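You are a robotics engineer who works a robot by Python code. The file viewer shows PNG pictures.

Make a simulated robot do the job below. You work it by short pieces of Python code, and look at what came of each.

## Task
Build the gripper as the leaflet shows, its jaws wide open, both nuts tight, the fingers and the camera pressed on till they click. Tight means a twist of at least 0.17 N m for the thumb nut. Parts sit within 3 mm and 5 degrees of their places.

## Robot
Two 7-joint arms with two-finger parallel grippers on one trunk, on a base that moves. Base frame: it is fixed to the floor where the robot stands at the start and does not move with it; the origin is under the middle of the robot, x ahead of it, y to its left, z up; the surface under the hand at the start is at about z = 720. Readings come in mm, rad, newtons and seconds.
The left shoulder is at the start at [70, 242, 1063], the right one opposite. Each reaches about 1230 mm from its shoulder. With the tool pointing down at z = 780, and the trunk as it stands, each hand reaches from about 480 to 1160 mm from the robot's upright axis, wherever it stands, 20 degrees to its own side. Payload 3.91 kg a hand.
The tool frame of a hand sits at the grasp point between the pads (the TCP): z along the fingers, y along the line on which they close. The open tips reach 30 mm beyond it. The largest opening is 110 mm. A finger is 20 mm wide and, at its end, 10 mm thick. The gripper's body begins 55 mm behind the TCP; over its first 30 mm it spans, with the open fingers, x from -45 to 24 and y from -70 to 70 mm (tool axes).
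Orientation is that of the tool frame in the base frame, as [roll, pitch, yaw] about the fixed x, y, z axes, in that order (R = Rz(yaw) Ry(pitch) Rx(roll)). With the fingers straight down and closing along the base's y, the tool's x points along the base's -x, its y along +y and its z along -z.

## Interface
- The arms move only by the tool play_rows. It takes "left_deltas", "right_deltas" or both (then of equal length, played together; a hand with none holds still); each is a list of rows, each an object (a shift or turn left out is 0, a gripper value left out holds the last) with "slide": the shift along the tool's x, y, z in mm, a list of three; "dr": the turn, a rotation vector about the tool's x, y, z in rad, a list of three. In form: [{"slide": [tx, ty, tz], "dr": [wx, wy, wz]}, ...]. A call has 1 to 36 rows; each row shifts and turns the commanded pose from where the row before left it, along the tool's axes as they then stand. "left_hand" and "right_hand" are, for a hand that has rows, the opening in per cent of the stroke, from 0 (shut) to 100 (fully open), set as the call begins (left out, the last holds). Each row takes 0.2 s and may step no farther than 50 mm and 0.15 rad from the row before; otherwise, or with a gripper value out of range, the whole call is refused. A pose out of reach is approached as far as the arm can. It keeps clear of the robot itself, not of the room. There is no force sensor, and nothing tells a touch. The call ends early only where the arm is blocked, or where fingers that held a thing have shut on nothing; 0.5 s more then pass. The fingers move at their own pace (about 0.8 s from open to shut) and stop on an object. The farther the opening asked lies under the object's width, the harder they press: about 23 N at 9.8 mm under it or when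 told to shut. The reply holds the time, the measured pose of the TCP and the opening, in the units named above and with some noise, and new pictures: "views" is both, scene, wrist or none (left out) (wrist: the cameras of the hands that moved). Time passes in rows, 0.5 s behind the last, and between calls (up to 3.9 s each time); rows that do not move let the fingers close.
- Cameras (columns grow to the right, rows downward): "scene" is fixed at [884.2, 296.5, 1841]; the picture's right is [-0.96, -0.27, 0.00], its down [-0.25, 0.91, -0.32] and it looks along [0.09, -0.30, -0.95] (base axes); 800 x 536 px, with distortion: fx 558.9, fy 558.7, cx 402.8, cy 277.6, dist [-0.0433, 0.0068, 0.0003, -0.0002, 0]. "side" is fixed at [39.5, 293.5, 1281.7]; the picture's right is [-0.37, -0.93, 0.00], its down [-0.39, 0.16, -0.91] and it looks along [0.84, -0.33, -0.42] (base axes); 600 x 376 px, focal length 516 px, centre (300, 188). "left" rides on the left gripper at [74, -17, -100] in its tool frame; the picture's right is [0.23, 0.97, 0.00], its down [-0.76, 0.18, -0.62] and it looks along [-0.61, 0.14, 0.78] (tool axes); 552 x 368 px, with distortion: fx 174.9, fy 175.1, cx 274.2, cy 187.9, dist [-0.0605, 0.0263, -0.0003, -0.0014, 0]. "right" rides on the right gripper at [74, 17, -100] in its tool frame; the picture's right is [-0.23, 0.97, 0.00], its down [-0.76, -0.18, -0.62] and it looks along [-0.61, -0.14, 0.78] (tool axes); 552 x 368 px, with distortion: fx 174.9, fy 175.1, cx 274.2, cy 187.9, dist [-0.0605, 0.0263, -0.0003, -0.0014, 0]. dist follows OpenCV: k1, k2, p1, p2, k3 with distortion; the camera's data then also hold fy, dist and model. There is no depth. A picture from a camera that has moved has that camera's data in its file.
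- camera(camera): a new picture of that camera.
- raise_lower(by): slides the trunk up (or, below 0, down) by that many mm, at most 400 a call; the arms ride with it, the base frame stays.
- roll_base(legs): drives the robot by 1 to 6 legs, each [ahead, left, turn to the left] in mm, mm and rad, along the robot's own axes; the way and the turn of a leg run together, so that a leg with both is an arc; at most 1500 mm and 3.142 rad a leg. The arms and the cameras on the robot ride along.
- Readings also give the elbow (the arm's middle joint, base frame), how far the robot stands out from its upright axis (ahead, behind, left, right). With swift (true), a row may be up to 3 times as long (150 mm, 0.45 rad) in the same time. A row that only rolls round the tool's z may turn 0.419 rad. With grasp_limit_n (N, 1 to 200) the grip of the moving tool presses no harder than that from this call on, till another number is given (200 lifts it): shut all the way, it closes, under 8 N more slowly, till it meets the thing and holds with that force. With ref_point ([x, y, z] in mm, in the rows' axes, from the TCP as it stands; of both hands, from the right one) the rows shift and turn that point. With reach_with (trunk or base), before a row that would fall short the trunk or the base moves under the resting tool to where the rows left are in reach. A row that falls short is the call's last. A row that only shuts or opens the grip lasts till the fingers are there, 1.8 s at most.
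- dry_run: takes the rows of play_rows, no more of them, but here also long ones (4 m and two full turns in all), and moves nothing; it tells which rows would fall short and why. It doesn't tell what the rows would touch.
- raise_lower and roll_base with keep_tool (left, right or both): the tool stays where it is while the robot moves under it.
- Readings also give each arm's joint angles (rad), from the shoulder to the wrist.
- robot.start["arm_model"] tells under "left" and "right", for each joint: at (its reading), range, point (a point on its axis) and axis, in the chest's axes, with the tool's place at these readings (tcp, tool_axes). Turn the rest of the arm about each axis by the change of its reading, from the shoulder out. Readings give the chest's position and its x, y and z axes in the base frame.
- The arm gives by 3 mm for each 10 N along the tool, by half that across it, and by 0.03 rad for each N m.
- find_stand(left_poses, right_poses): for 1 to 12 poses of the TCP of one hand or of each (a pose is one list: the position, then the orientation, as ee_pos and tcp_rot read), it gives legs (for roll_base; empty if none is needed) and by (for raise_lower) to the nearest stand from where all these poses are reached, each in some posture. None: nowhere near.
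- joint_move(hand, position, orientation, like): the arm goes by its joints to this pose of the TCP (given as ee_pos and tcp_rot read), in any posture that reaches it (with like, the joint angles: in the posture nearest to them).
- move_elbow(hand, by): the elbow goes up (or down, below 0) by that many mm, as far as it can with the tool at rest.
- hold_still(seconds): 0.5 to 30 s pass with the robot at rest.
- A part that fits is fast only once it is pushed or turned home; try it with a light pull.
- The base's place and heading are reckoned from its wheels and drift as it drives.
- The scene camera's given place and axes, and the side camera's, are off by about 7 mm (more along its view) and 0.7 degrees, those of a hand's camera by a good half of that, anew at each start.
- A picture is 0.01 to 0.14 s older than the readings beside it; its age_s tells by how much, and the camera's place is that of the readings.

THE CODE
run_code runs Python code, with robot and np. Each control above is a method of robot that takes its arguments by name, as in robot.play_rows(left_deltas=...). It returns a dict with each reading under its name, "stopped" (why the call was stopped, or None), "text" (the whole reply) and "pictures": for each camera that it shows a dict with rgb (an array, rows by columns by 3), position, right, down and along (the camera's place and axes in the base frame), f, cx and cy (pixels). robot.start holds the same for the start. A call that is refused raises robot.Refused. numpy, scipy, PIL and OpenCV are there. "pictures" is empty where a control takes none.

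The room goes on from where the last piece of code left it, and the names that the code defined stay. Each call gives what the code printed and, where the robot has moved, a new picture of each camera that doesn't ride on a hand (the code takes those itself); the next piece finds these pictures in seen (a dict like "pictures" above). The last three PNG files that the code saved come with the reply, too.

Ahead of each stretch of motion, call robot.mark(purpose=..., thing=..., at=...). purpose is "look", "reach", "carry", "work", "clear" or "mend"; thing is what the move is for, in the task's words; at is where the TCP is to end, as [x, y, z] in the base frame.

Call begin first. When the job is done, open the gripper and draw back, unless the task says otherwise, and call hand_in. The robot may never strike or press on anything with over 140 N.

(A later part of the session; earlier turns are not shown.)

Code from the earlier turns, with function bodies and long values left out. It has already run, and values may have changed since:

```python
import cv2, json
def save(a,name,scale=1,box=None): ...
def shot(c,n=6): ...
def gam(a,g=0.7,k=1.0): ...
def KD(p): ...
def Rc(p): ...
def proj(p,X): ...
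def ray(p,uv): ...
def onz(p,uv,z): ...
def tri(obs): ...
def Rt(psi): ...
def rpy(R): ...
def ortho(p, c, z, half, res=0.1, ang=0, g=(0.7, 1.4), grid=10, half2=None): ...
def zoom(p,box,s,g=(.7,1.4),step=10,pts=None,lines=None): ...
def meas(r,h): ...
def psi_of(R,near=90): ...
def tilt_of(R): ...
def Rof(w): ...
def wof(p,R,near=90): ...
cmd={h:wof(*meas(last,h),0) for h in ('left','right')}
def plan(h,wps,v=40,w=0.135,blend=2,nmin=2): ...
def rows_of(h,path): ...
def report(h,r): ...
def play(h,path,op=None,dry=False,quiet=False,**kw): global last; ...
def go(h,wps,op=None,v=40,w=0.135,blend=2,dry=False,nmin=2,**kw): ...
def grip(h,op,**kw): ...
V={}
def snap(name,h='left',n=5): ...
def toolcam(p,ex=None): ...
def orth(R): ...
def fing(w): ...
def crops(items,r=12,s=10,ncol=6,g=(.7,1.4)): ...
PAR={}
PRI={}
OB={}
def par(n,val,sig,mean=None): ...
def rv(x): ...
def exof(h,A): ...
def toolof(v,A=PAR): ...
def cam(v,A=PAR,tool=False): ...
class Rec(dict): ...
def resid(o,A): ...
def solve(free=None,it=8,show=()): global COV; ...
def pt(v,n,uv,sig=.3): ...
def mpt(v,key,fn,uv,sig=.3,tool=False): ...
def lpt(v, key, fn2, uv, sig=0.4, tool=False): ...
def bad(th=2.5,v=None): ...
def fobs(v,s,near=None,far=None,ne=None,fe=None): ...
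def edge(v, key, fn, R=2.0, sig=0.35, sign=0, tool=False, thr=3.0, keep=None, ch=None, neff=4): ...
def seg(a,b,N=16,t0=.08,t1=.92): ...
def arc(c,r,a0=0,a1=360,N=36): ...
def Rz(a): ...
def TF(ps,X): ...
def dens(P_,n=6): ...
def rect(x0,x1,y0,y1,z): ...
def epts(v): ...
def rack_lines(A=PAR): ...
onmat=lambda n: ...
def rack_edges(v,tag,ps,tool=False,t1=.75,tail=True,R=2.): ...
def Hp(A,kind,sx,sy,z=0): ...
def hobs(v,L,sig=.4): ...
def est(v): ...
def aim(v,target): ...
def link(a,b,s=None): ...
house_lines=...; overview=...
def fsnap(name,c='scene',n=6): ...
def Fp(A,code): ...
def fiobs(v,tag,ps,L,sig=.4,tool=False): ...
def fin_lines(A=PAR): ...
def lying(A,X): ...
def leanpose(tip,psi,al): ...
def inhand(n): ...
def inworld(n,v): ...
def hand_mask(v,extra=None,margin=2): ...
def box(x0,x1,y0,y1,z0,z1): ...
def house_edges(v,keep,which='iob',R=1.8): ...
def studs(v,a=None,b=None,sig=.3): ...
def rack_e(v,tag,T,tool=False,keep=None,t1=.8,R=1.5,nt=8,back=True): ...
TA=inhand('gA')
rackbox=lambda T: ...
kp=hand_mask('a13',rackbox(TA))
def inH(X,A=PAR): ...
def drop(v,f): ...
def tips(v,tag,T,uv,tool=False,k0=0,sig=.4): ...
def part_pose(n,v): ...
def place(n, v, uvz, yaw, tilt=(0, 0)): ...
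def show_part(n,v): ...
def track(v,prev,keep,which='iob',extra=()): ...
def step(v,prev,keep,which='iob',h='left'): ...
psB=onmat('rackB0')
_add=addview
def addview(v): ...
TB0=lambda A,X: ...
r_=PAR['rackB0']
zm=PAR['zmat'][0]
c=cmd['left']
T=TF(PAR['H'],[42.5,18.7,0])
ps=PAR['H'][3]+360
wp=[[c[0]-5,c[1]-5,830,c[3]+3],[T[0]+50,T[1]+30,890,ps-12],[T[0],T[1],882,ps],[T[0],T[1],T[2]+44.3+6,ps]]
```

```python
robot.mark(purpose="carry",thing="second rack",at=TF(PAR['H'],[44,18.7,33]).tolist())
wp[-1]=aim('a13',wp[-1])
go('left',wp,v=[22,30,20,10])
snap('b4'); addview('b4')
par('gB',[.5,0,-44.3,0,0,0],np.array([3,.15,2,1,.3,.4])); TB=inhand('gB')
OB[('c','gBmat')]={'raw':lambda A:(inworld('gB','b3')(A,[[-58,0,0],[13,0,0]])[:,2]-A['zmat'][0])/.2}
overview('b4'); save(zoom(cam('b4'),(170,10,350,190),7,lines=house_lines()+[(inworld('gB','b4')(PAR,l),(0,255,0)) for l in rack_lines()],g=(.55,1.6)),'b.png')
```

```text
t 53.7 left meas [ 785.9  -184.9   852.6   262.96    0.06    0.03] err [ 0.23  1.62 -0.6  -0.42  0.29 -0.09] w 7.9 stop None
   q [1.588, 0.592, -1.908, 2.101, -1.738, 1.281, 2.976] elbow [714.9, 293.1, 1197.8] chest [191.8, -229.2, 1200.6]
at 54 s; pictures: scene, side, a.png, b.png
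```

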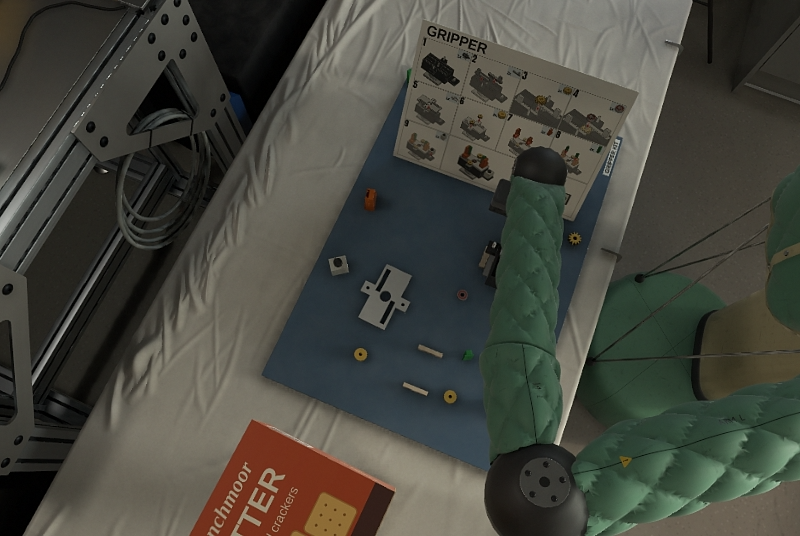

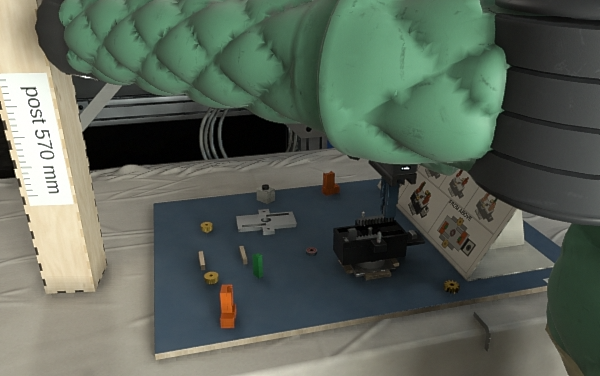

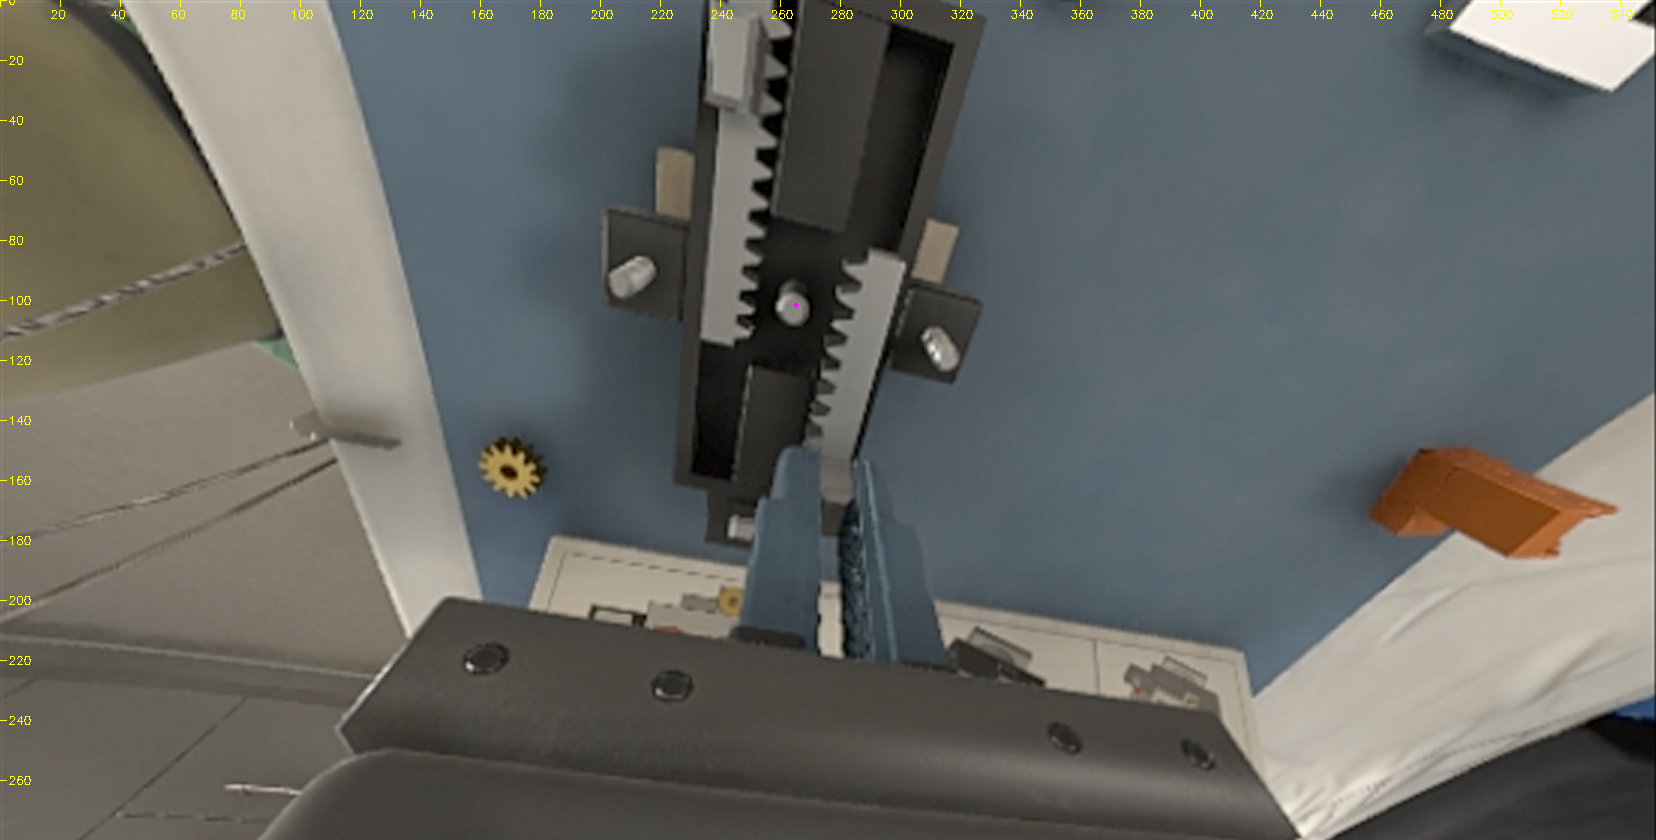

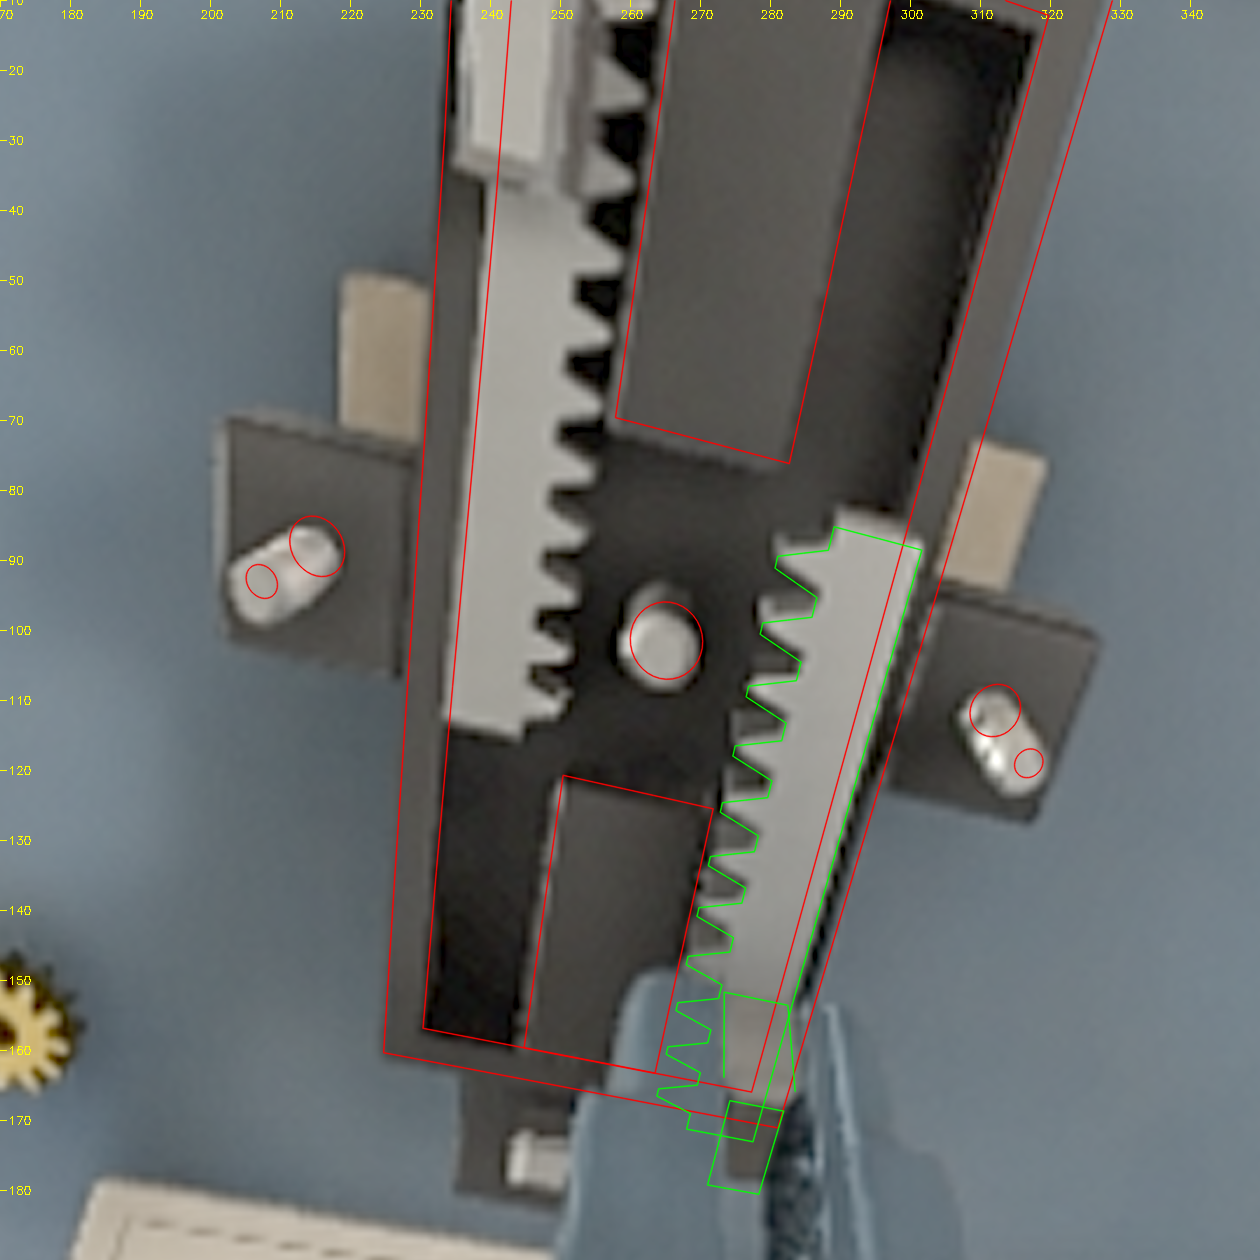

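```python
par('rA',[-44.2,-19,180],np.array([1,.4,.5])); par('zfl',-11.6,1)
def inhouse(n): return lambda A,X:TF(A['H'],TF(np.array([A[n][0],A[n][1],A['zfl'][0],A[n][2]]),X))
WA=inhouse('rA')
def totool(v,X): t,R=toolof(v); return (np.array(X)-t)@R
pt('b4','shaft',(264.2,102.8)); 
mpt('b4','corners',lambda A:np.array([Hp(A,'i',-1,1),Hp(A,'i',1,-1)]),[(318.2,14.5),(230.4,157.2)],.5)
solve(free=['v_b4'])
def kpB(v,m=2): return hand_mask(v,rackbox(TB)+[totool(v,WA(PAR,box(-59,14,-9.5,4.5,0,10.5))),totool(v,WA(PAR,box(-7,7,-4,4,0,33)))],m)
for _ in range(2): house_edges('b4',kpB('b4')); solve(free=['v_b4'])
def rack_e(v,tag,T,tool=False,keep=None,t1=.8,R=1.5,tail=True,sign=0):
    edge(v,tag+'back',lambda A:T(A,seg((A['rk'][0],A['rk'][2],A['rk'][5]),(0,A['rk'][2],A['rk'][5]),24,.04,t1)),tool=tool,neff=8,R=R,keep=keep)
    if tail: edge(v,tag+'tail',lambda A:T(A,seg((A['rk'][0],A['rk'][2],A['rk'][5]),(A['rk'][0],A['rk'][3],A['rk'][5]),6,.2,.8)),tool=tool,neff=2,R=R,keep=keep)
rack_e('b3','rB',TB,True); tips('b3','rB',TB,[(281.3,89.2),(279.2,99),(277.2,108),(275.3,116.6),(273.4,124.8),(271.7,132.6)],True)
mpt('b3','postbase',lambda A:TB(A,[-A['rk'][6],0,A['rk'][5]]),(278.5,152.1),.4,True)
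rack_e('b4','rB',TB,True,tail=False); rack_e('b4','rA',WA,t1=.7)
rack_edges('b2','rB',psB)
solve(it=5,show=['H','hd','gB','gA','rA','zfl','exleft','zmat','v_b4']); bad(1.5,'b4'); show_part('gB','b4')
LB=[(inworld('gB','b4')(PAR,l),(0,255,0)) for l in rack_lines()]
save(np.hstack([zoom(cam('b4'),(225,30,330,185),8,lines=house_lines()+LB+[(WA(PAR,l),(0,255,255)) for l in rack_lines()],pts=epts('b4'),g=(.55,1.6)),zoom(cam('b4'),(260,30,310,185),8),zoom(cam('b3'),(260,30,310,185),8)]),'b.png')
def bodyshift(v,ref='a13'):
    a=V[v]['f32'].mean(2).astype(np.float32); b=V[ref]['f32'].mean(2).astype(np.float32); out=[]
    for x,y in ((162,219),(224,228),(355,246),(399,251)):
        Wm=np.eye(2,3,dtype=np.float32)
        try: cv2.findTransformECC(b[y-10:y+10,x-12:x+12],a[y-10:y+10,x-12:x+12],Wm,cv2.MOTION_TRANSLATION,(3,50,1e-4),None,1); out.append(Wm[:,2].copy())
        except Exception: out.append([np.nan]*2)
    return np.array(out).ravel()
for v in ('a14','a16','b1','b3','b4'): print(v,bodyshift(v))
```

```text
H [ 772.06 -141.37  802.8   -96.95] +- [0.32 0.32 0.57 0.08]
hd [57.88 23.56 63.03 28.74 19.07  9.39 12.23] +- [0.17 0.07 0.2  0.09 0.26 0.05 0.68]
gB [ -0.28   0.06 -44.03   0.13  -0.06   0.25] +- [0.28 0.12 0.58 0.22 0.29 0.21]
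gA [  2.17   0.08 -43.82   0.5   -0.06  -0.29] +- [0.29 0.13 0.58 0.25 0.29 0.21]
rA [-43.9  -19.12 179.81] +- [0.4  0.25 0.31]
zfl [-11.39] +- [0.92]
exleft [-0.09 -1.69 -1.97 -0.13 -0.05  0.26] +- [0.25 0.15 0.4  0.05 0.07 0.07]
zmat [730.95] +- [0.52]
v_b4 [ 0.69  0.82  0.11 -0.    0.   -0.  ] +- [0.39 0.44 0.38 0.08 0.08 0.06]
gB b4 uvz [40.56 19.08  6.25] yaw 0.12 z axis (deg) [0.29 0.1 ]
a14 [-0.02  0.   -0.05 -0.02 -0.02  0.13 -0.02  0.02]
a16 [ 0.09  0.01 -0.06 -0.06 -0.    0.18 -0.    0.02]
b1 [ 4.67 -5.36  0.17  0.24   nan   nan  0.84  0.3 ]
b3 [ 4.56 -4.57  0.17  0.28   nan   nan  0.72  0.21]
b4 [  nan   nan -0.83  0.26   nan   nan -1.72 -3.86]
at 54 s; pictures: b.png
```

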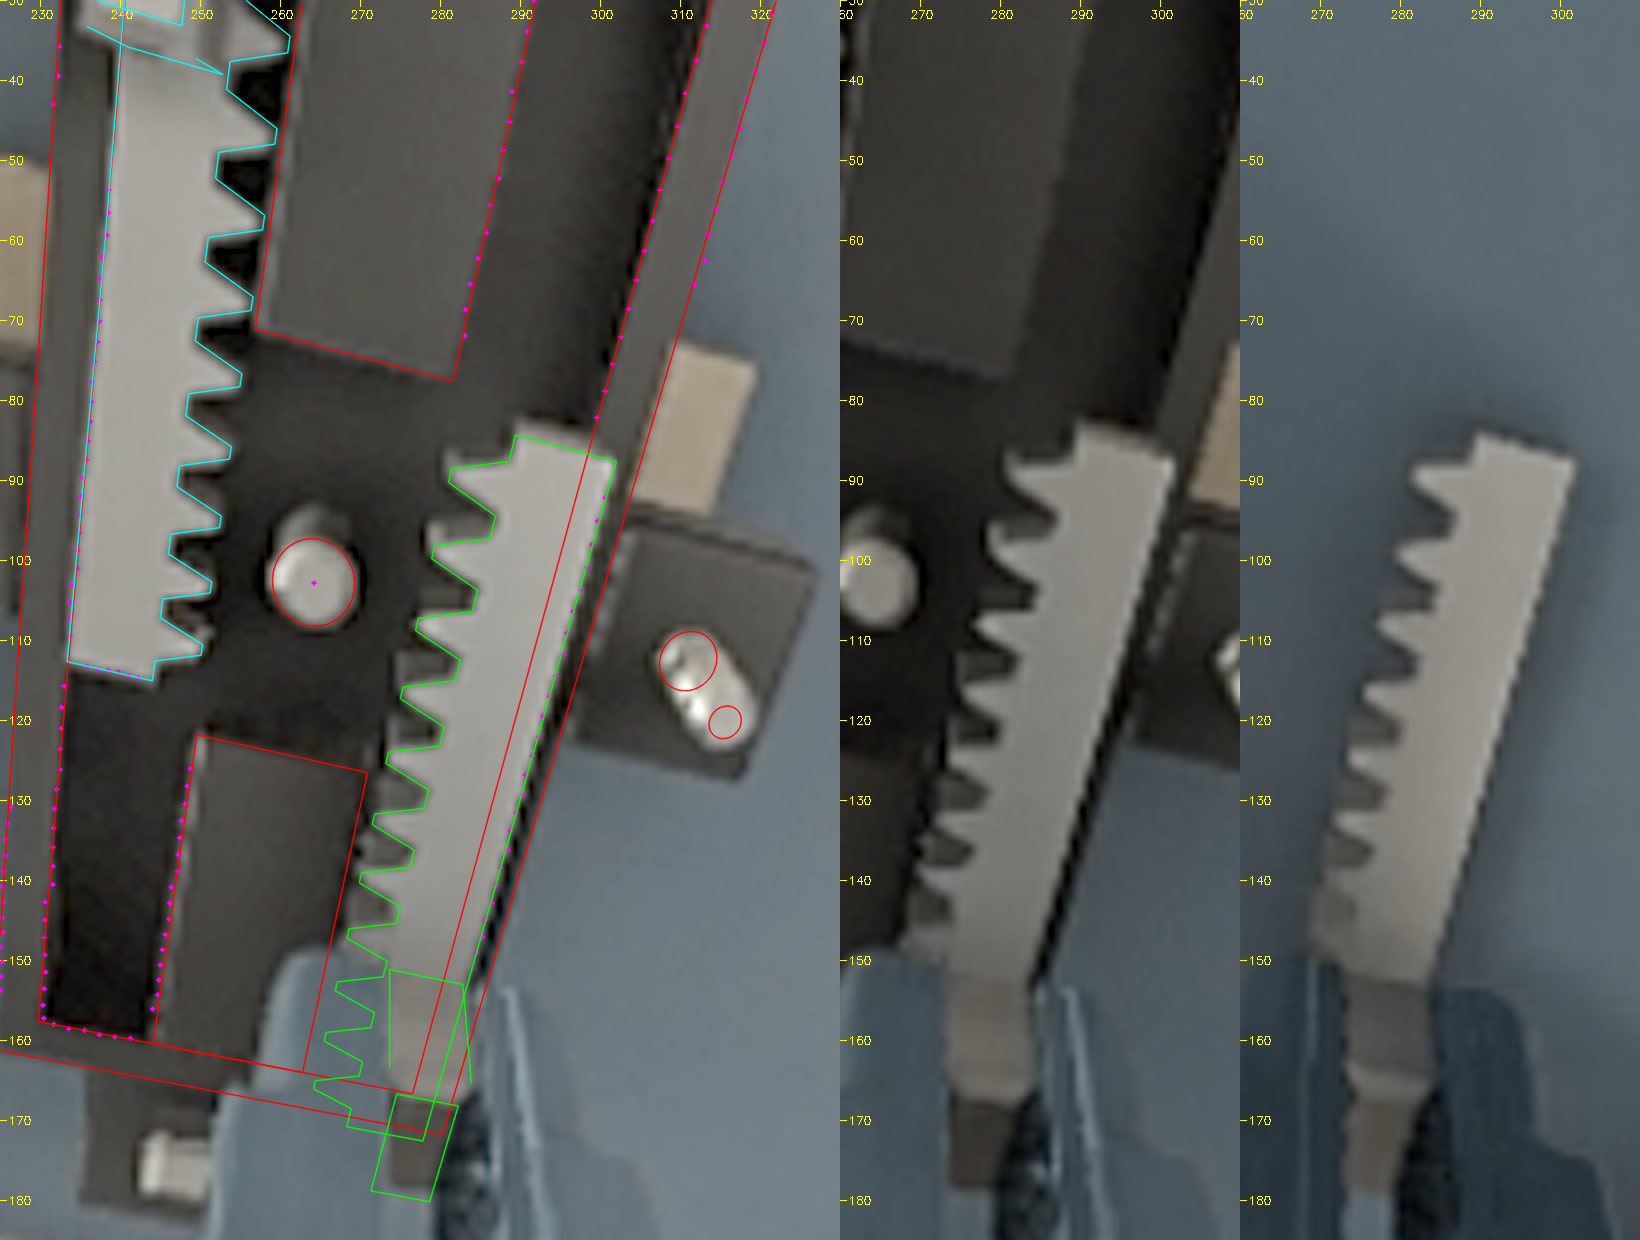

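```python
go('left',[place('gB','b4',[43.2,18.85,2.5],0),place('gB','b4',[43.2,18.85,-3.5],0)],v=[3,2])
step('b5','b4',kpB('b4',4)); show_part('gB','b5')
save(zoom(cam('b5'),(225,65,330,185),10,lines=house_lines()+[(inworld('gB','b5')(PAR,l),(0,255,0)) for l in rack_lines()],g=(.55,1.6)),'b.png')
```

```text
t 55.2 left meas [ 785.   -187.9   843.    263.02   -0.42   -0.1 ] err [-0.07  0.98 -0.45 -0.24  0.11 -0.15] w 7.9 stop None
   q [1.573, 0.586, -1.911, 2.096, -1.756, 1.269, 2.981] elbow [719.3, 289.3, 1188.8] chest [191.9, -229.3, 1200.6]
seen move [ 3.31 -0.53 -9.83] asked [ 2.41 -0.31 -9.75]
gB b5 uvz [44.21 18.66 -3.57] yaw 0.13 z axis (deg) [-0.15 -0.05]
at 55 s; pictures: scene, side, b.png
```

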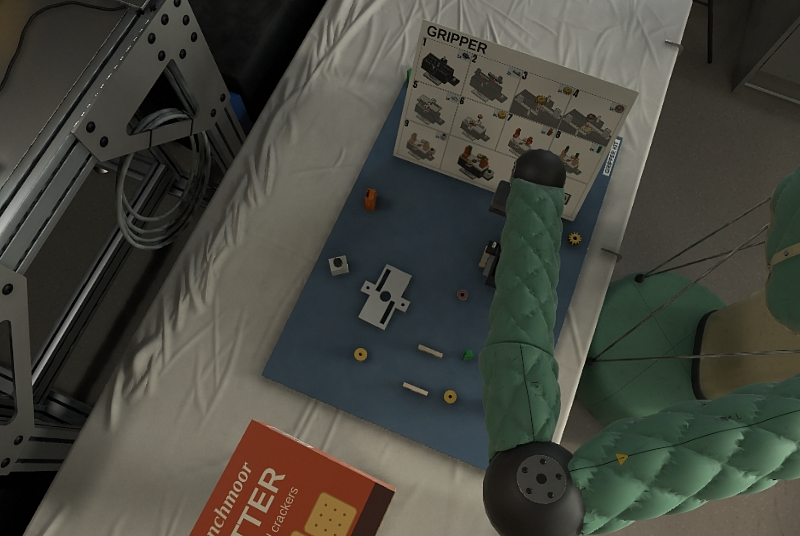

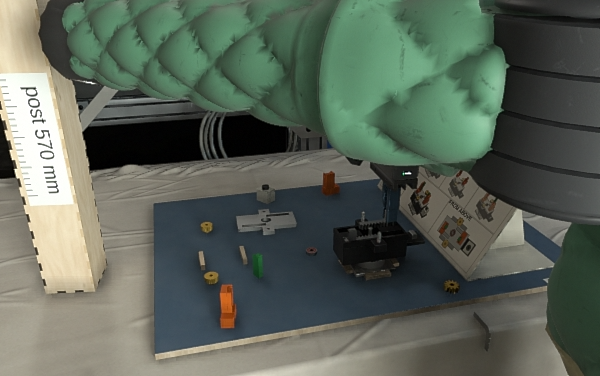

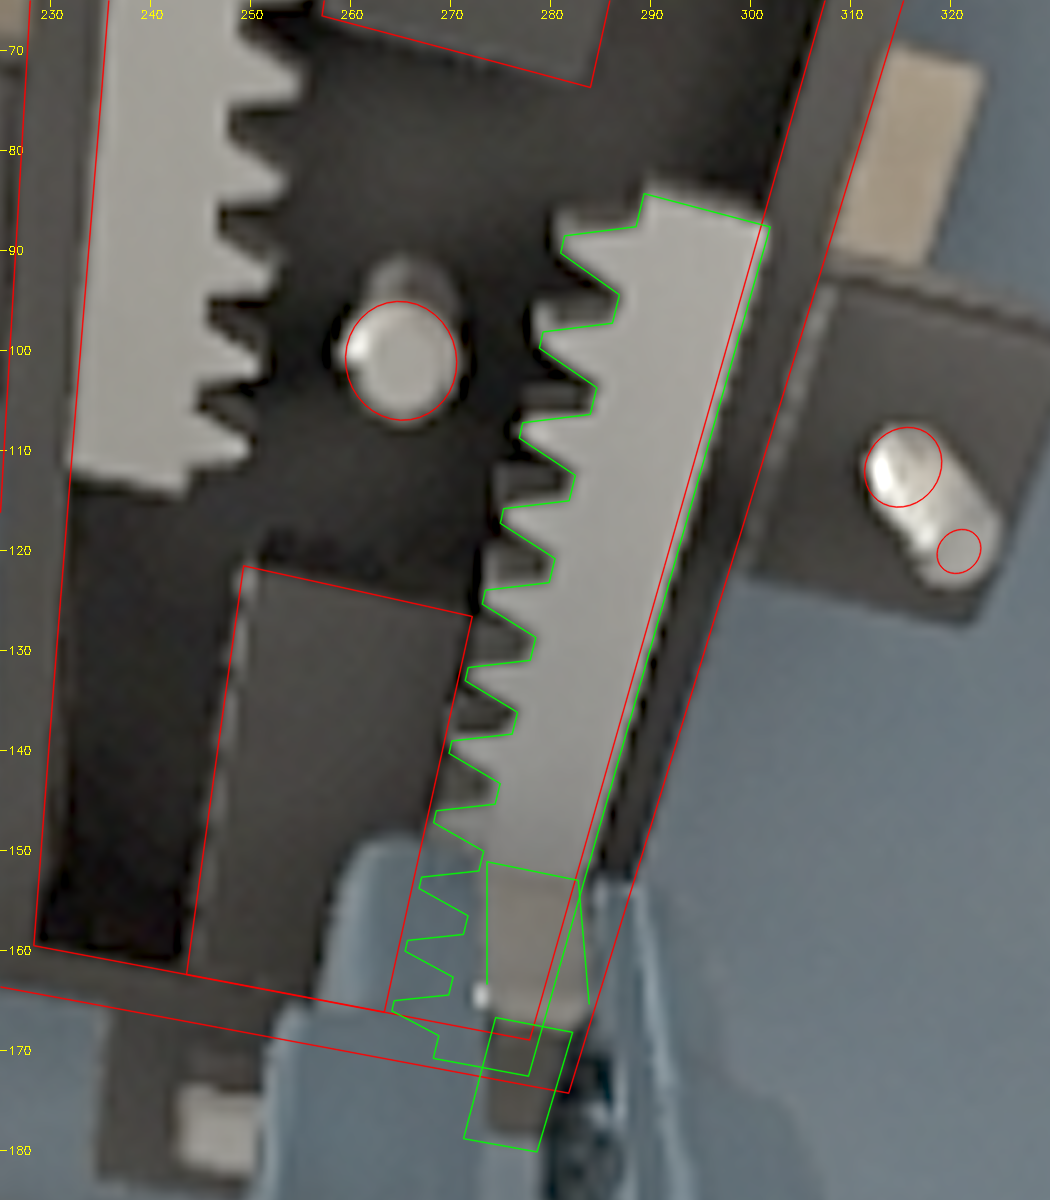

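```python
go('left',[place('gB','b5',[44.1,18.9,-11.5],0)],v=3)
step('b6','b5',kpB('b5',4)); show_part('gB','b6')
robot.mark(purpose="clear",thing="second rack",at=(cmd['left'][:3]+[0,0,50]).tolist())
grip('left',18)
step('b7','b6',kpB('b6',7))
par('rB',[44.1,19,0],np.array([1,.4,.5])); WB=inhouse('rB')
rack_e('b7','rB',WB,tail=False); rack_e('b7','rA',WA,t1=.7)
save(zoom(cam('b7'),(215,40,330,190),9,lines=house_lines()+[(T(PAR,l),(0,255,0)) for l in rack_lines() for T in (WA,WB)],g=(.55,1.6)),'a.png')
par('p_pin',[648,-240,741],20); pt('S','pin',(574.5,238)); pt('D','pin',(452,284.5),.6); pt('b4','pin',(169.8,157.4)); solve(free=['p_pin'],show=['p_pin'])
X=PAR['p_pin']; save(np.hstack([ortho(cam(v),X,X[2],20,.08,grid=5) for v in ('S','b4','b7')]),'b.png')
```

```text
t 56.4 left meas [ 784.8  -188.    834.6   263.02   -0.42   -0.1 ] err [-0.54  0.92 -0.92 -0.1  -0.04 -0.18] w 7.9 stop None
   q [1.562, 0.585, -1.916, 2.091, -1.768, 1.264, 2.983] elbow [719.4, 289.1, 1182.8] chest [191.9, -229.3, 1200.6]
seen move [-0.05 -0.12 -8.34] asked [ 0.01  0.28 -7.93]
gB b6 uvz [ 44.14  18.56 -11.91] yaw 0.12 z axis (deg) [-0.12 -0.07]
t 57.2 left meas [ 784.5  -188.1   834.3   262.96   -0.34    0.07] err [-0.84  0.82 -1.22 -0.16  0.03 -0.02] w 17.7 stop None
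   q [1.56, 0.585, -1.916, 2.089, -1.768, 1.265, 2.983] elbow [715.7, 285.5, 1184.2] chest [191.8, -229.3, 1200.6]
seen move [ 0.37 -0.23 -0.6 ] asked [0. 0. 0.]
p_pin [ 644.07 -238.72  741.21] +- [0.48 0.57 0.87]
at 57 s; pictures: scene, side, a.png, b.png
```

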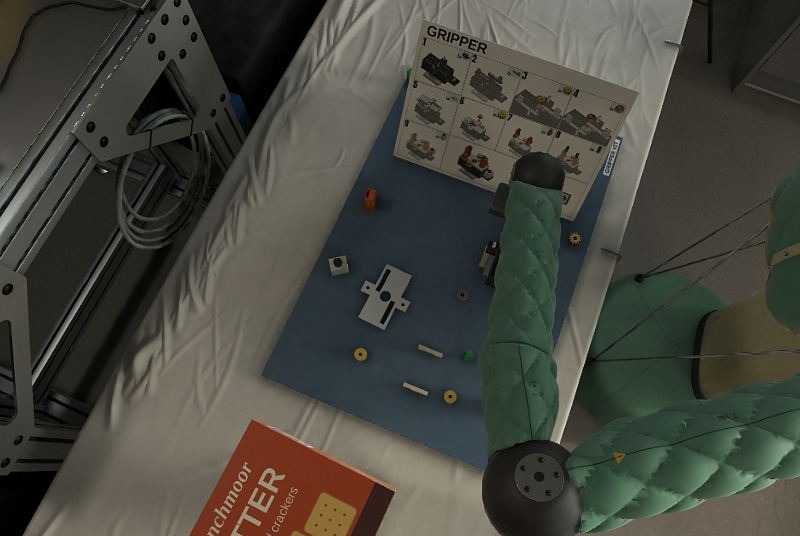

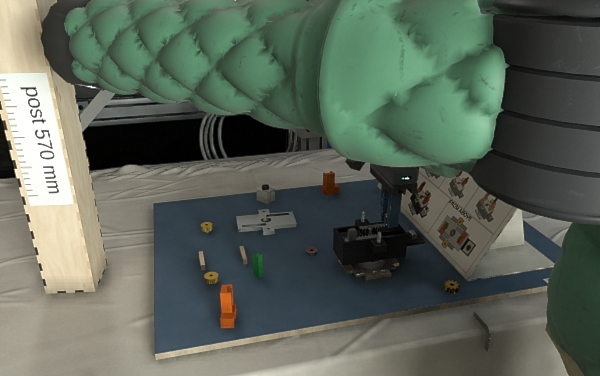

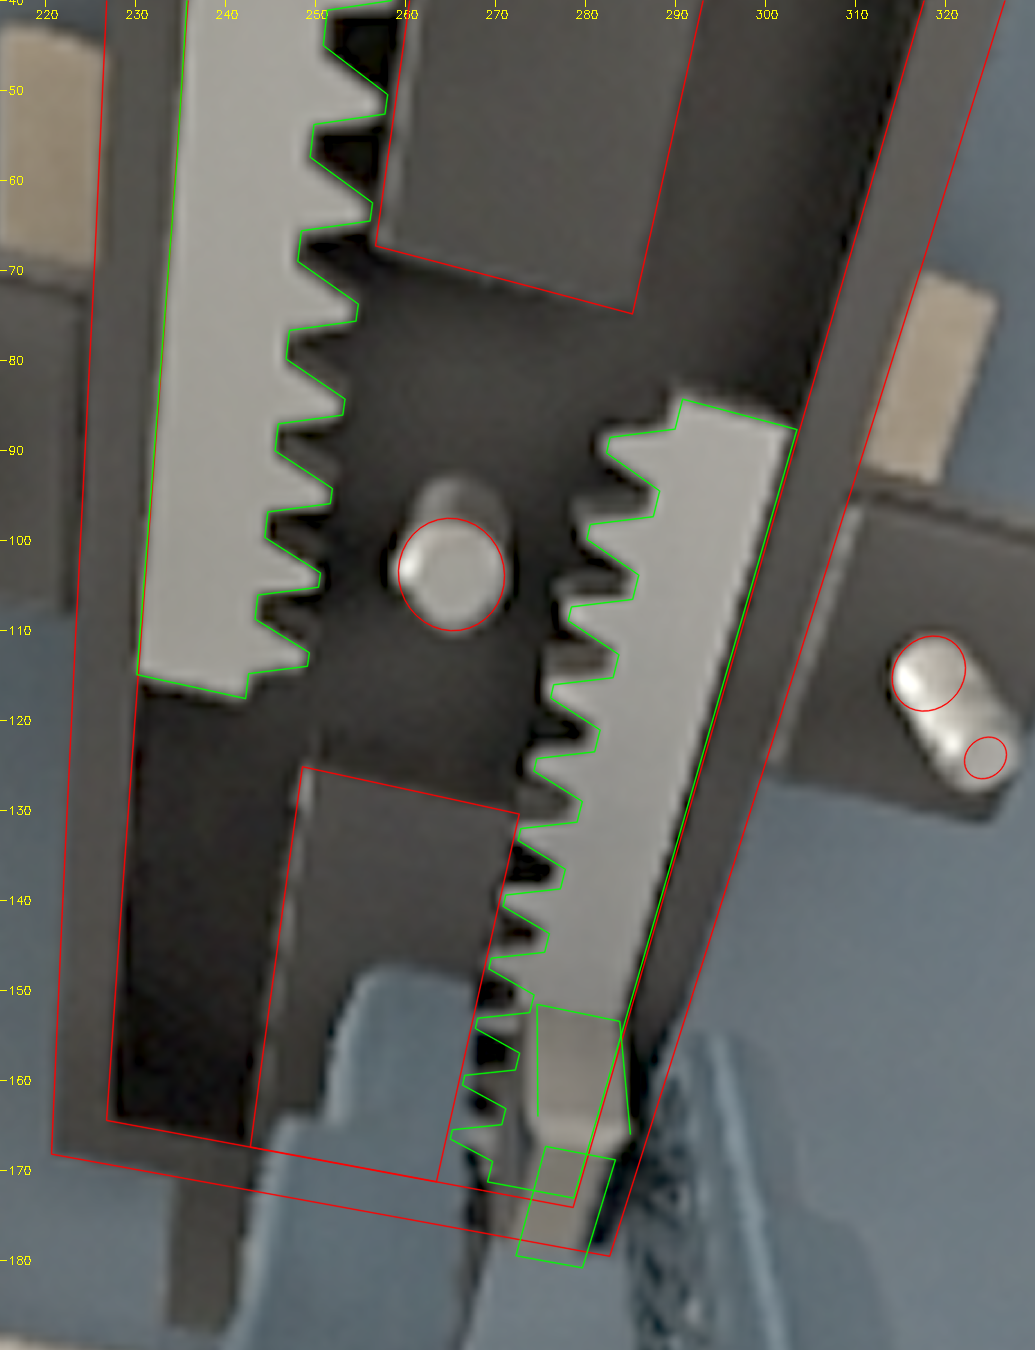

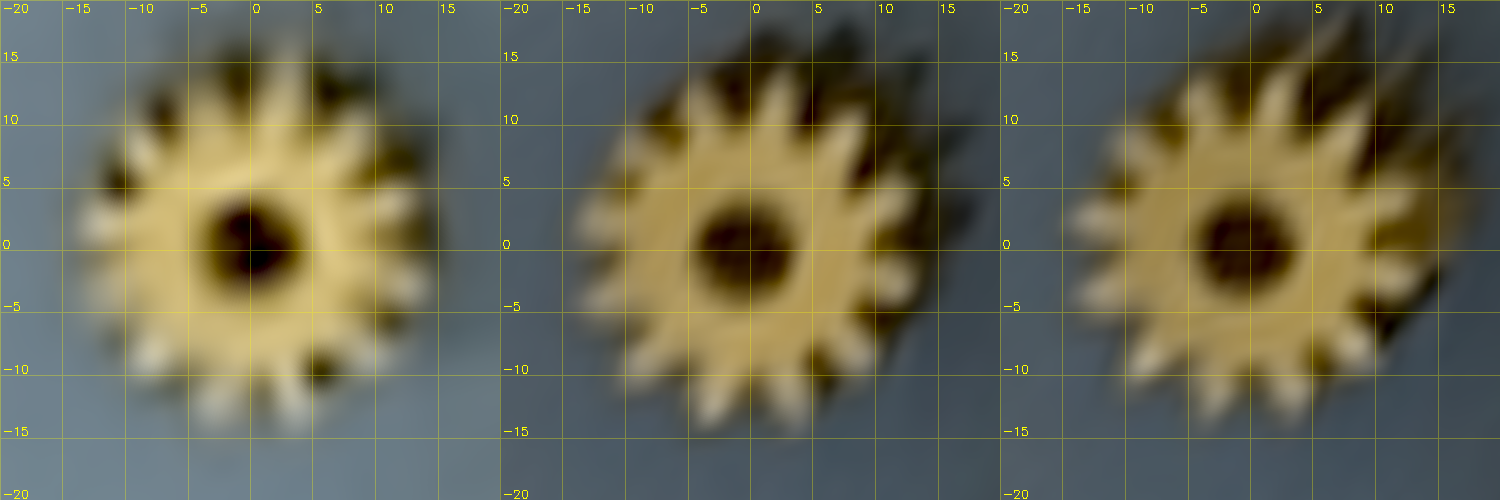

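```python
tips('b7','rA',WA,[(249.5,113),(250.8,104.2),(252.1,95),(253.5,85),(254.9,74.6),(256.4,63.3)])
tips('b7','rB',WB,[(281.8,89.3),(279.7,99),(277.7,108),(275.8,116.8),(273.9,125),(272.2,132.7)])
solve(it=3,show=['rA','rB','zfl','H','hd'])
c=cmd['left']; X=PAR['p_pin']; zm=PAR['zmat'][0]
wp=[[c[0],c[1],872,c[3]-1],[705,-222,876,250],[X[0]+4,X[1],835,242.5],[X[0],X[1],zm+52,242.5]]
wp[-1]=aim('b7',wp[-1])
if 'every' in go('left',wp,v=[20,35,35,20],dry=True):
    robot.mark(purpose="reach",thing="pinion",at=[X[0],X[1],zm+35])
    go('left',wp[:],op=38,v=[20,35,35,20]); snap('c1'); addview('c1')
    overview('c1'); save(ortho(cam('c1'),X,zm+10,20,.05,grid=5),'b.png')
```

```text
rA [-44.02 -19.17 179.84] +- [0.31 0.2  0.23]
rB [44.14 18.61  0.18] +- [0.35 0.22 0.27]
zfl [-11.45] +- [0.63]
H [ 772.04 -141.78  803.18  -96.95] +- [0.26 0.27 0.53 0.08]
hd [57.9  23.56 63.03 28.73 19.08  9.36 12.35] +- [0.16 0.07 0.2  0.09 0.26 0.04 0.68]
11 every row is in reach
t 59.8 left meas [ 644.5  -238.5   782.3   242.34    0.17    0.21] err [ 0.01  1.4  -1.85 -0.29  0.21  0.14] w 37.9 stop None
   q [1.485, 0.454, -1.993, 2.265, -1.943, 1.279, 2.971] elbow [745.8, 225.6, 1134.1] chest [192.6, -229.6, 1192.5]
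at 60 s; pictures: scene, side, a.png, b.png
```

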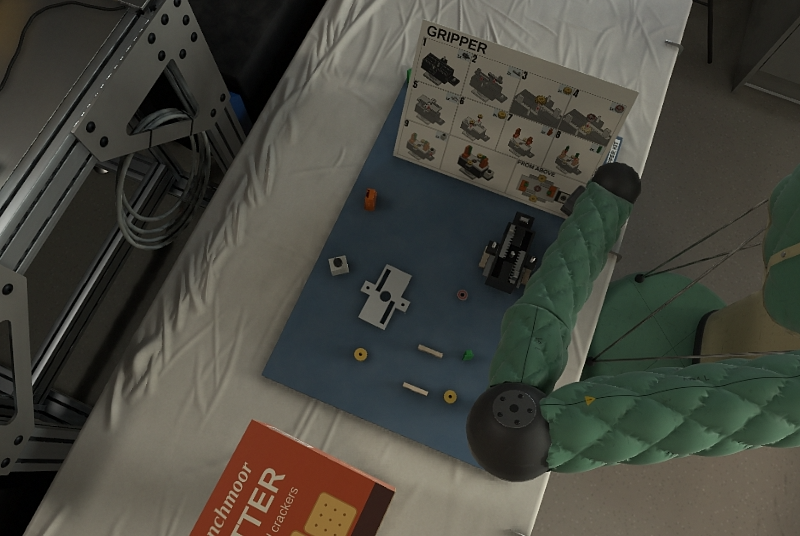

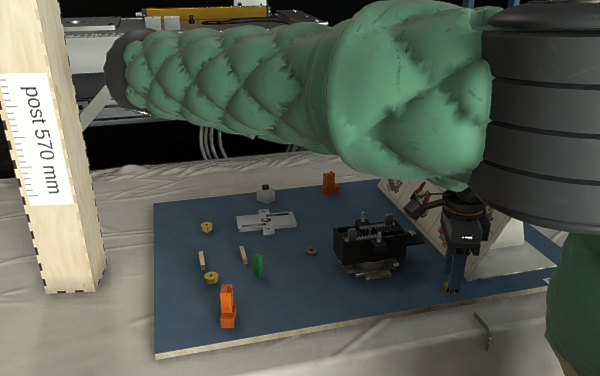

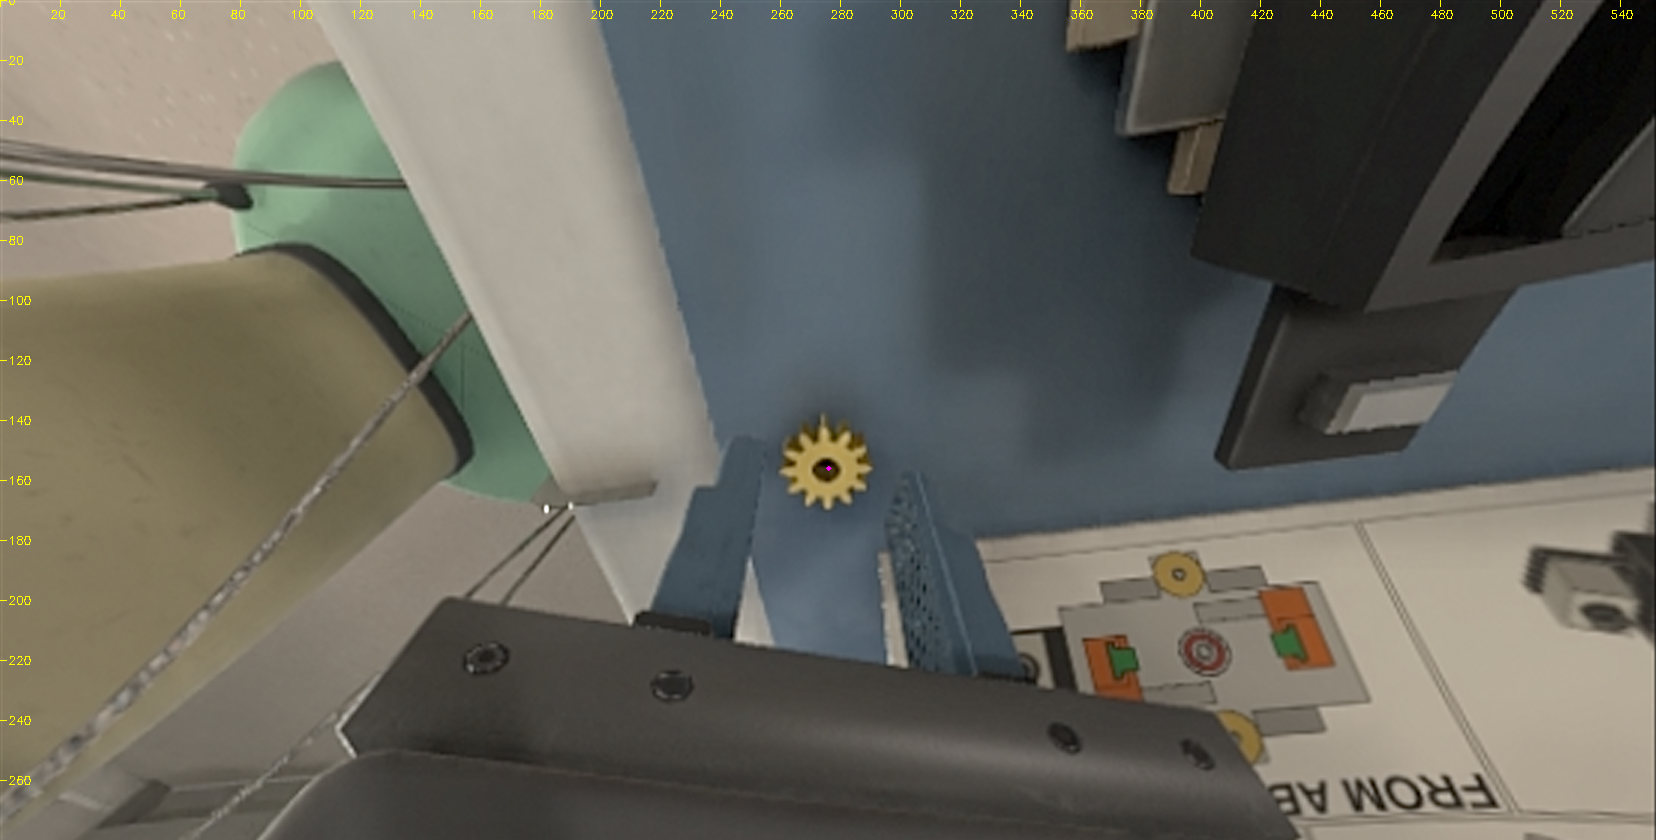

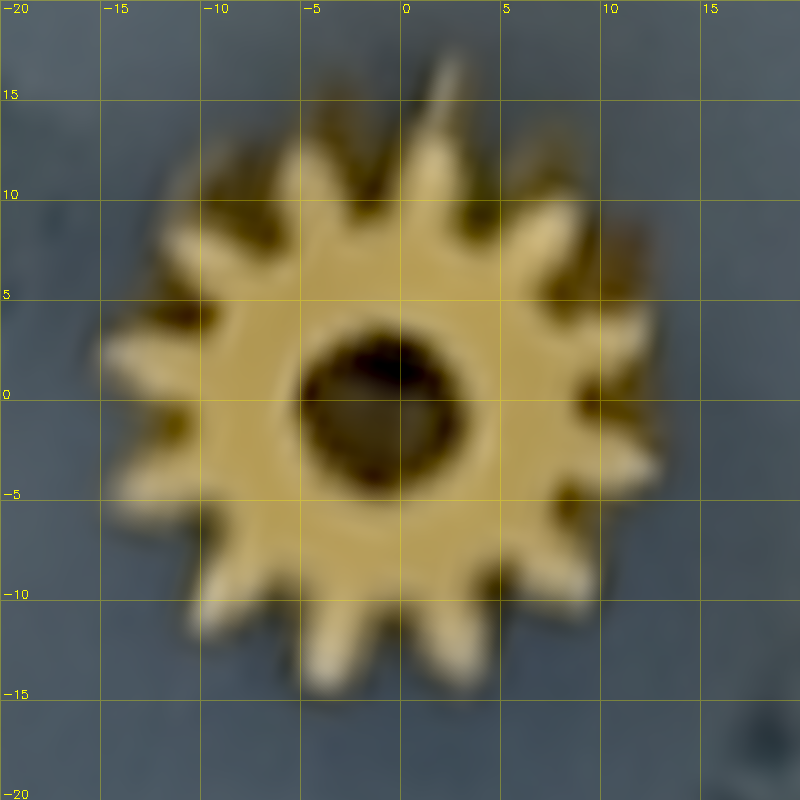

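```python
par('pd',[10,4.4,1.45],np.array([.4,.5,.5])) # height, hole r, half tooth width at r=12
par('pin0',[X[0]-1,X[1]-.6,17.5],np.array([3,3,3])); WP=lambda A,X:TF(onmat('pin0')(A),X)
def pin_lines(A=PAR,z=None):
    h,r,w=A['pd']; h=h if z is None else z; o=[]
    for k in range(12): o+=list(np.array([[9.5,-1.6,h],[11.5,-1.55,h],[14,-.55,h],[14,.55,h],[11.5,1.55,h],[9.5,1.6,h]])@Rz(30*k).T)
    return [np.array(o+[o[0]]),arc([0,0,h],r)]
def pin_e(v,T,tool=False,keep=None,R=1.3):
    edge(v,'pinhole',lambda A:T(A,arc([0,0,A['pd'][0]],A['pd'][1])),tool=tool,neff=10,keep=keep,R=R)
    for k in range(12):
        for s in (1,-1): edge(v,('pin',k,s),lambda A,k=k,s=s:T(A,seg([11,s*(A['pd'][2]+.15),A['pd'][0]],[12.8,s*(A['pd'][2]-.25),A['pd'][0]],3,0,1)@Rz(30*k).T),tool=tool,neff=1,R=R,keep=keep,sign=s,thr=8)
OB[('c','pin')]={'raw':lambda A:(A['p_pin']-WP(A,[0,0,A['pd'][0]]))/.1}
hobs('c1',[('i',1,-1,0,(476,88.3)),('o',1,-1,0,(454.7,103.7))],.6)
for _ in range(2): pin_e('c1',WP); solve(free=['pin0','p_pin','pd','v_c1'],it=4)
print(len([k for k in OB if k[0]=='c1'])); solve(it=3,show=['pin0','pd','zmat','v_c1']); bad(2,'c1'); print(est('c1'))
r_=PAR['pin0']; zm=PAR['zmat'][0]
im1=zoom(cam('c1'),(245,125,305,195),12,lines=[WP(PAR,l) for l in pin_lines()],pts=epts('c1'))
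go('left',[aim('c1',[r_[0],r_[1],zm+35.2,r_[2]+225])],v=8)
snap('c2'); addview('c2'); link('c1','c2')
save(np.hstack([im1,zoom(cam('c2'),(245,125,305,195),12,lines=[WP(PAR,l) for l in pin_lines()])]),'a.png'); overview('c2','b.png',lines=house_lines())
```

```text
27
pin0 [ 643.67 -239.21   17.99] +- [0.48 0.48 0.37]
pd [9.99 4.22 1.31] +- [0.37 0.11 0.07]
zmat [731.17] +- [0.5]
v_c1 [ 0.74  0.9   0.3  -0.02  0.01  0.03] +- [0.46 0.41 0.5  0.08 0.08 0.08]
[ 644.86 -238.14  782.75  242.45    0.2     0.21]
t 61.1 left meas [ 643.7  -241.    766.7   242.97   -0.02   -0.29] err [ 0.41 -0.03 -1.07 -0.21  0.22 -0.15] w 37.9 stop None
   q [1.468, 0.447, -2.012, 2.255, -1.981, 1.265, 2.99] elbow [744.1, 220.8, 1127.0] chest [192.6, -229.6, 1192.7]
at 61 s; pictures: scene, side, a.png, b.png
```

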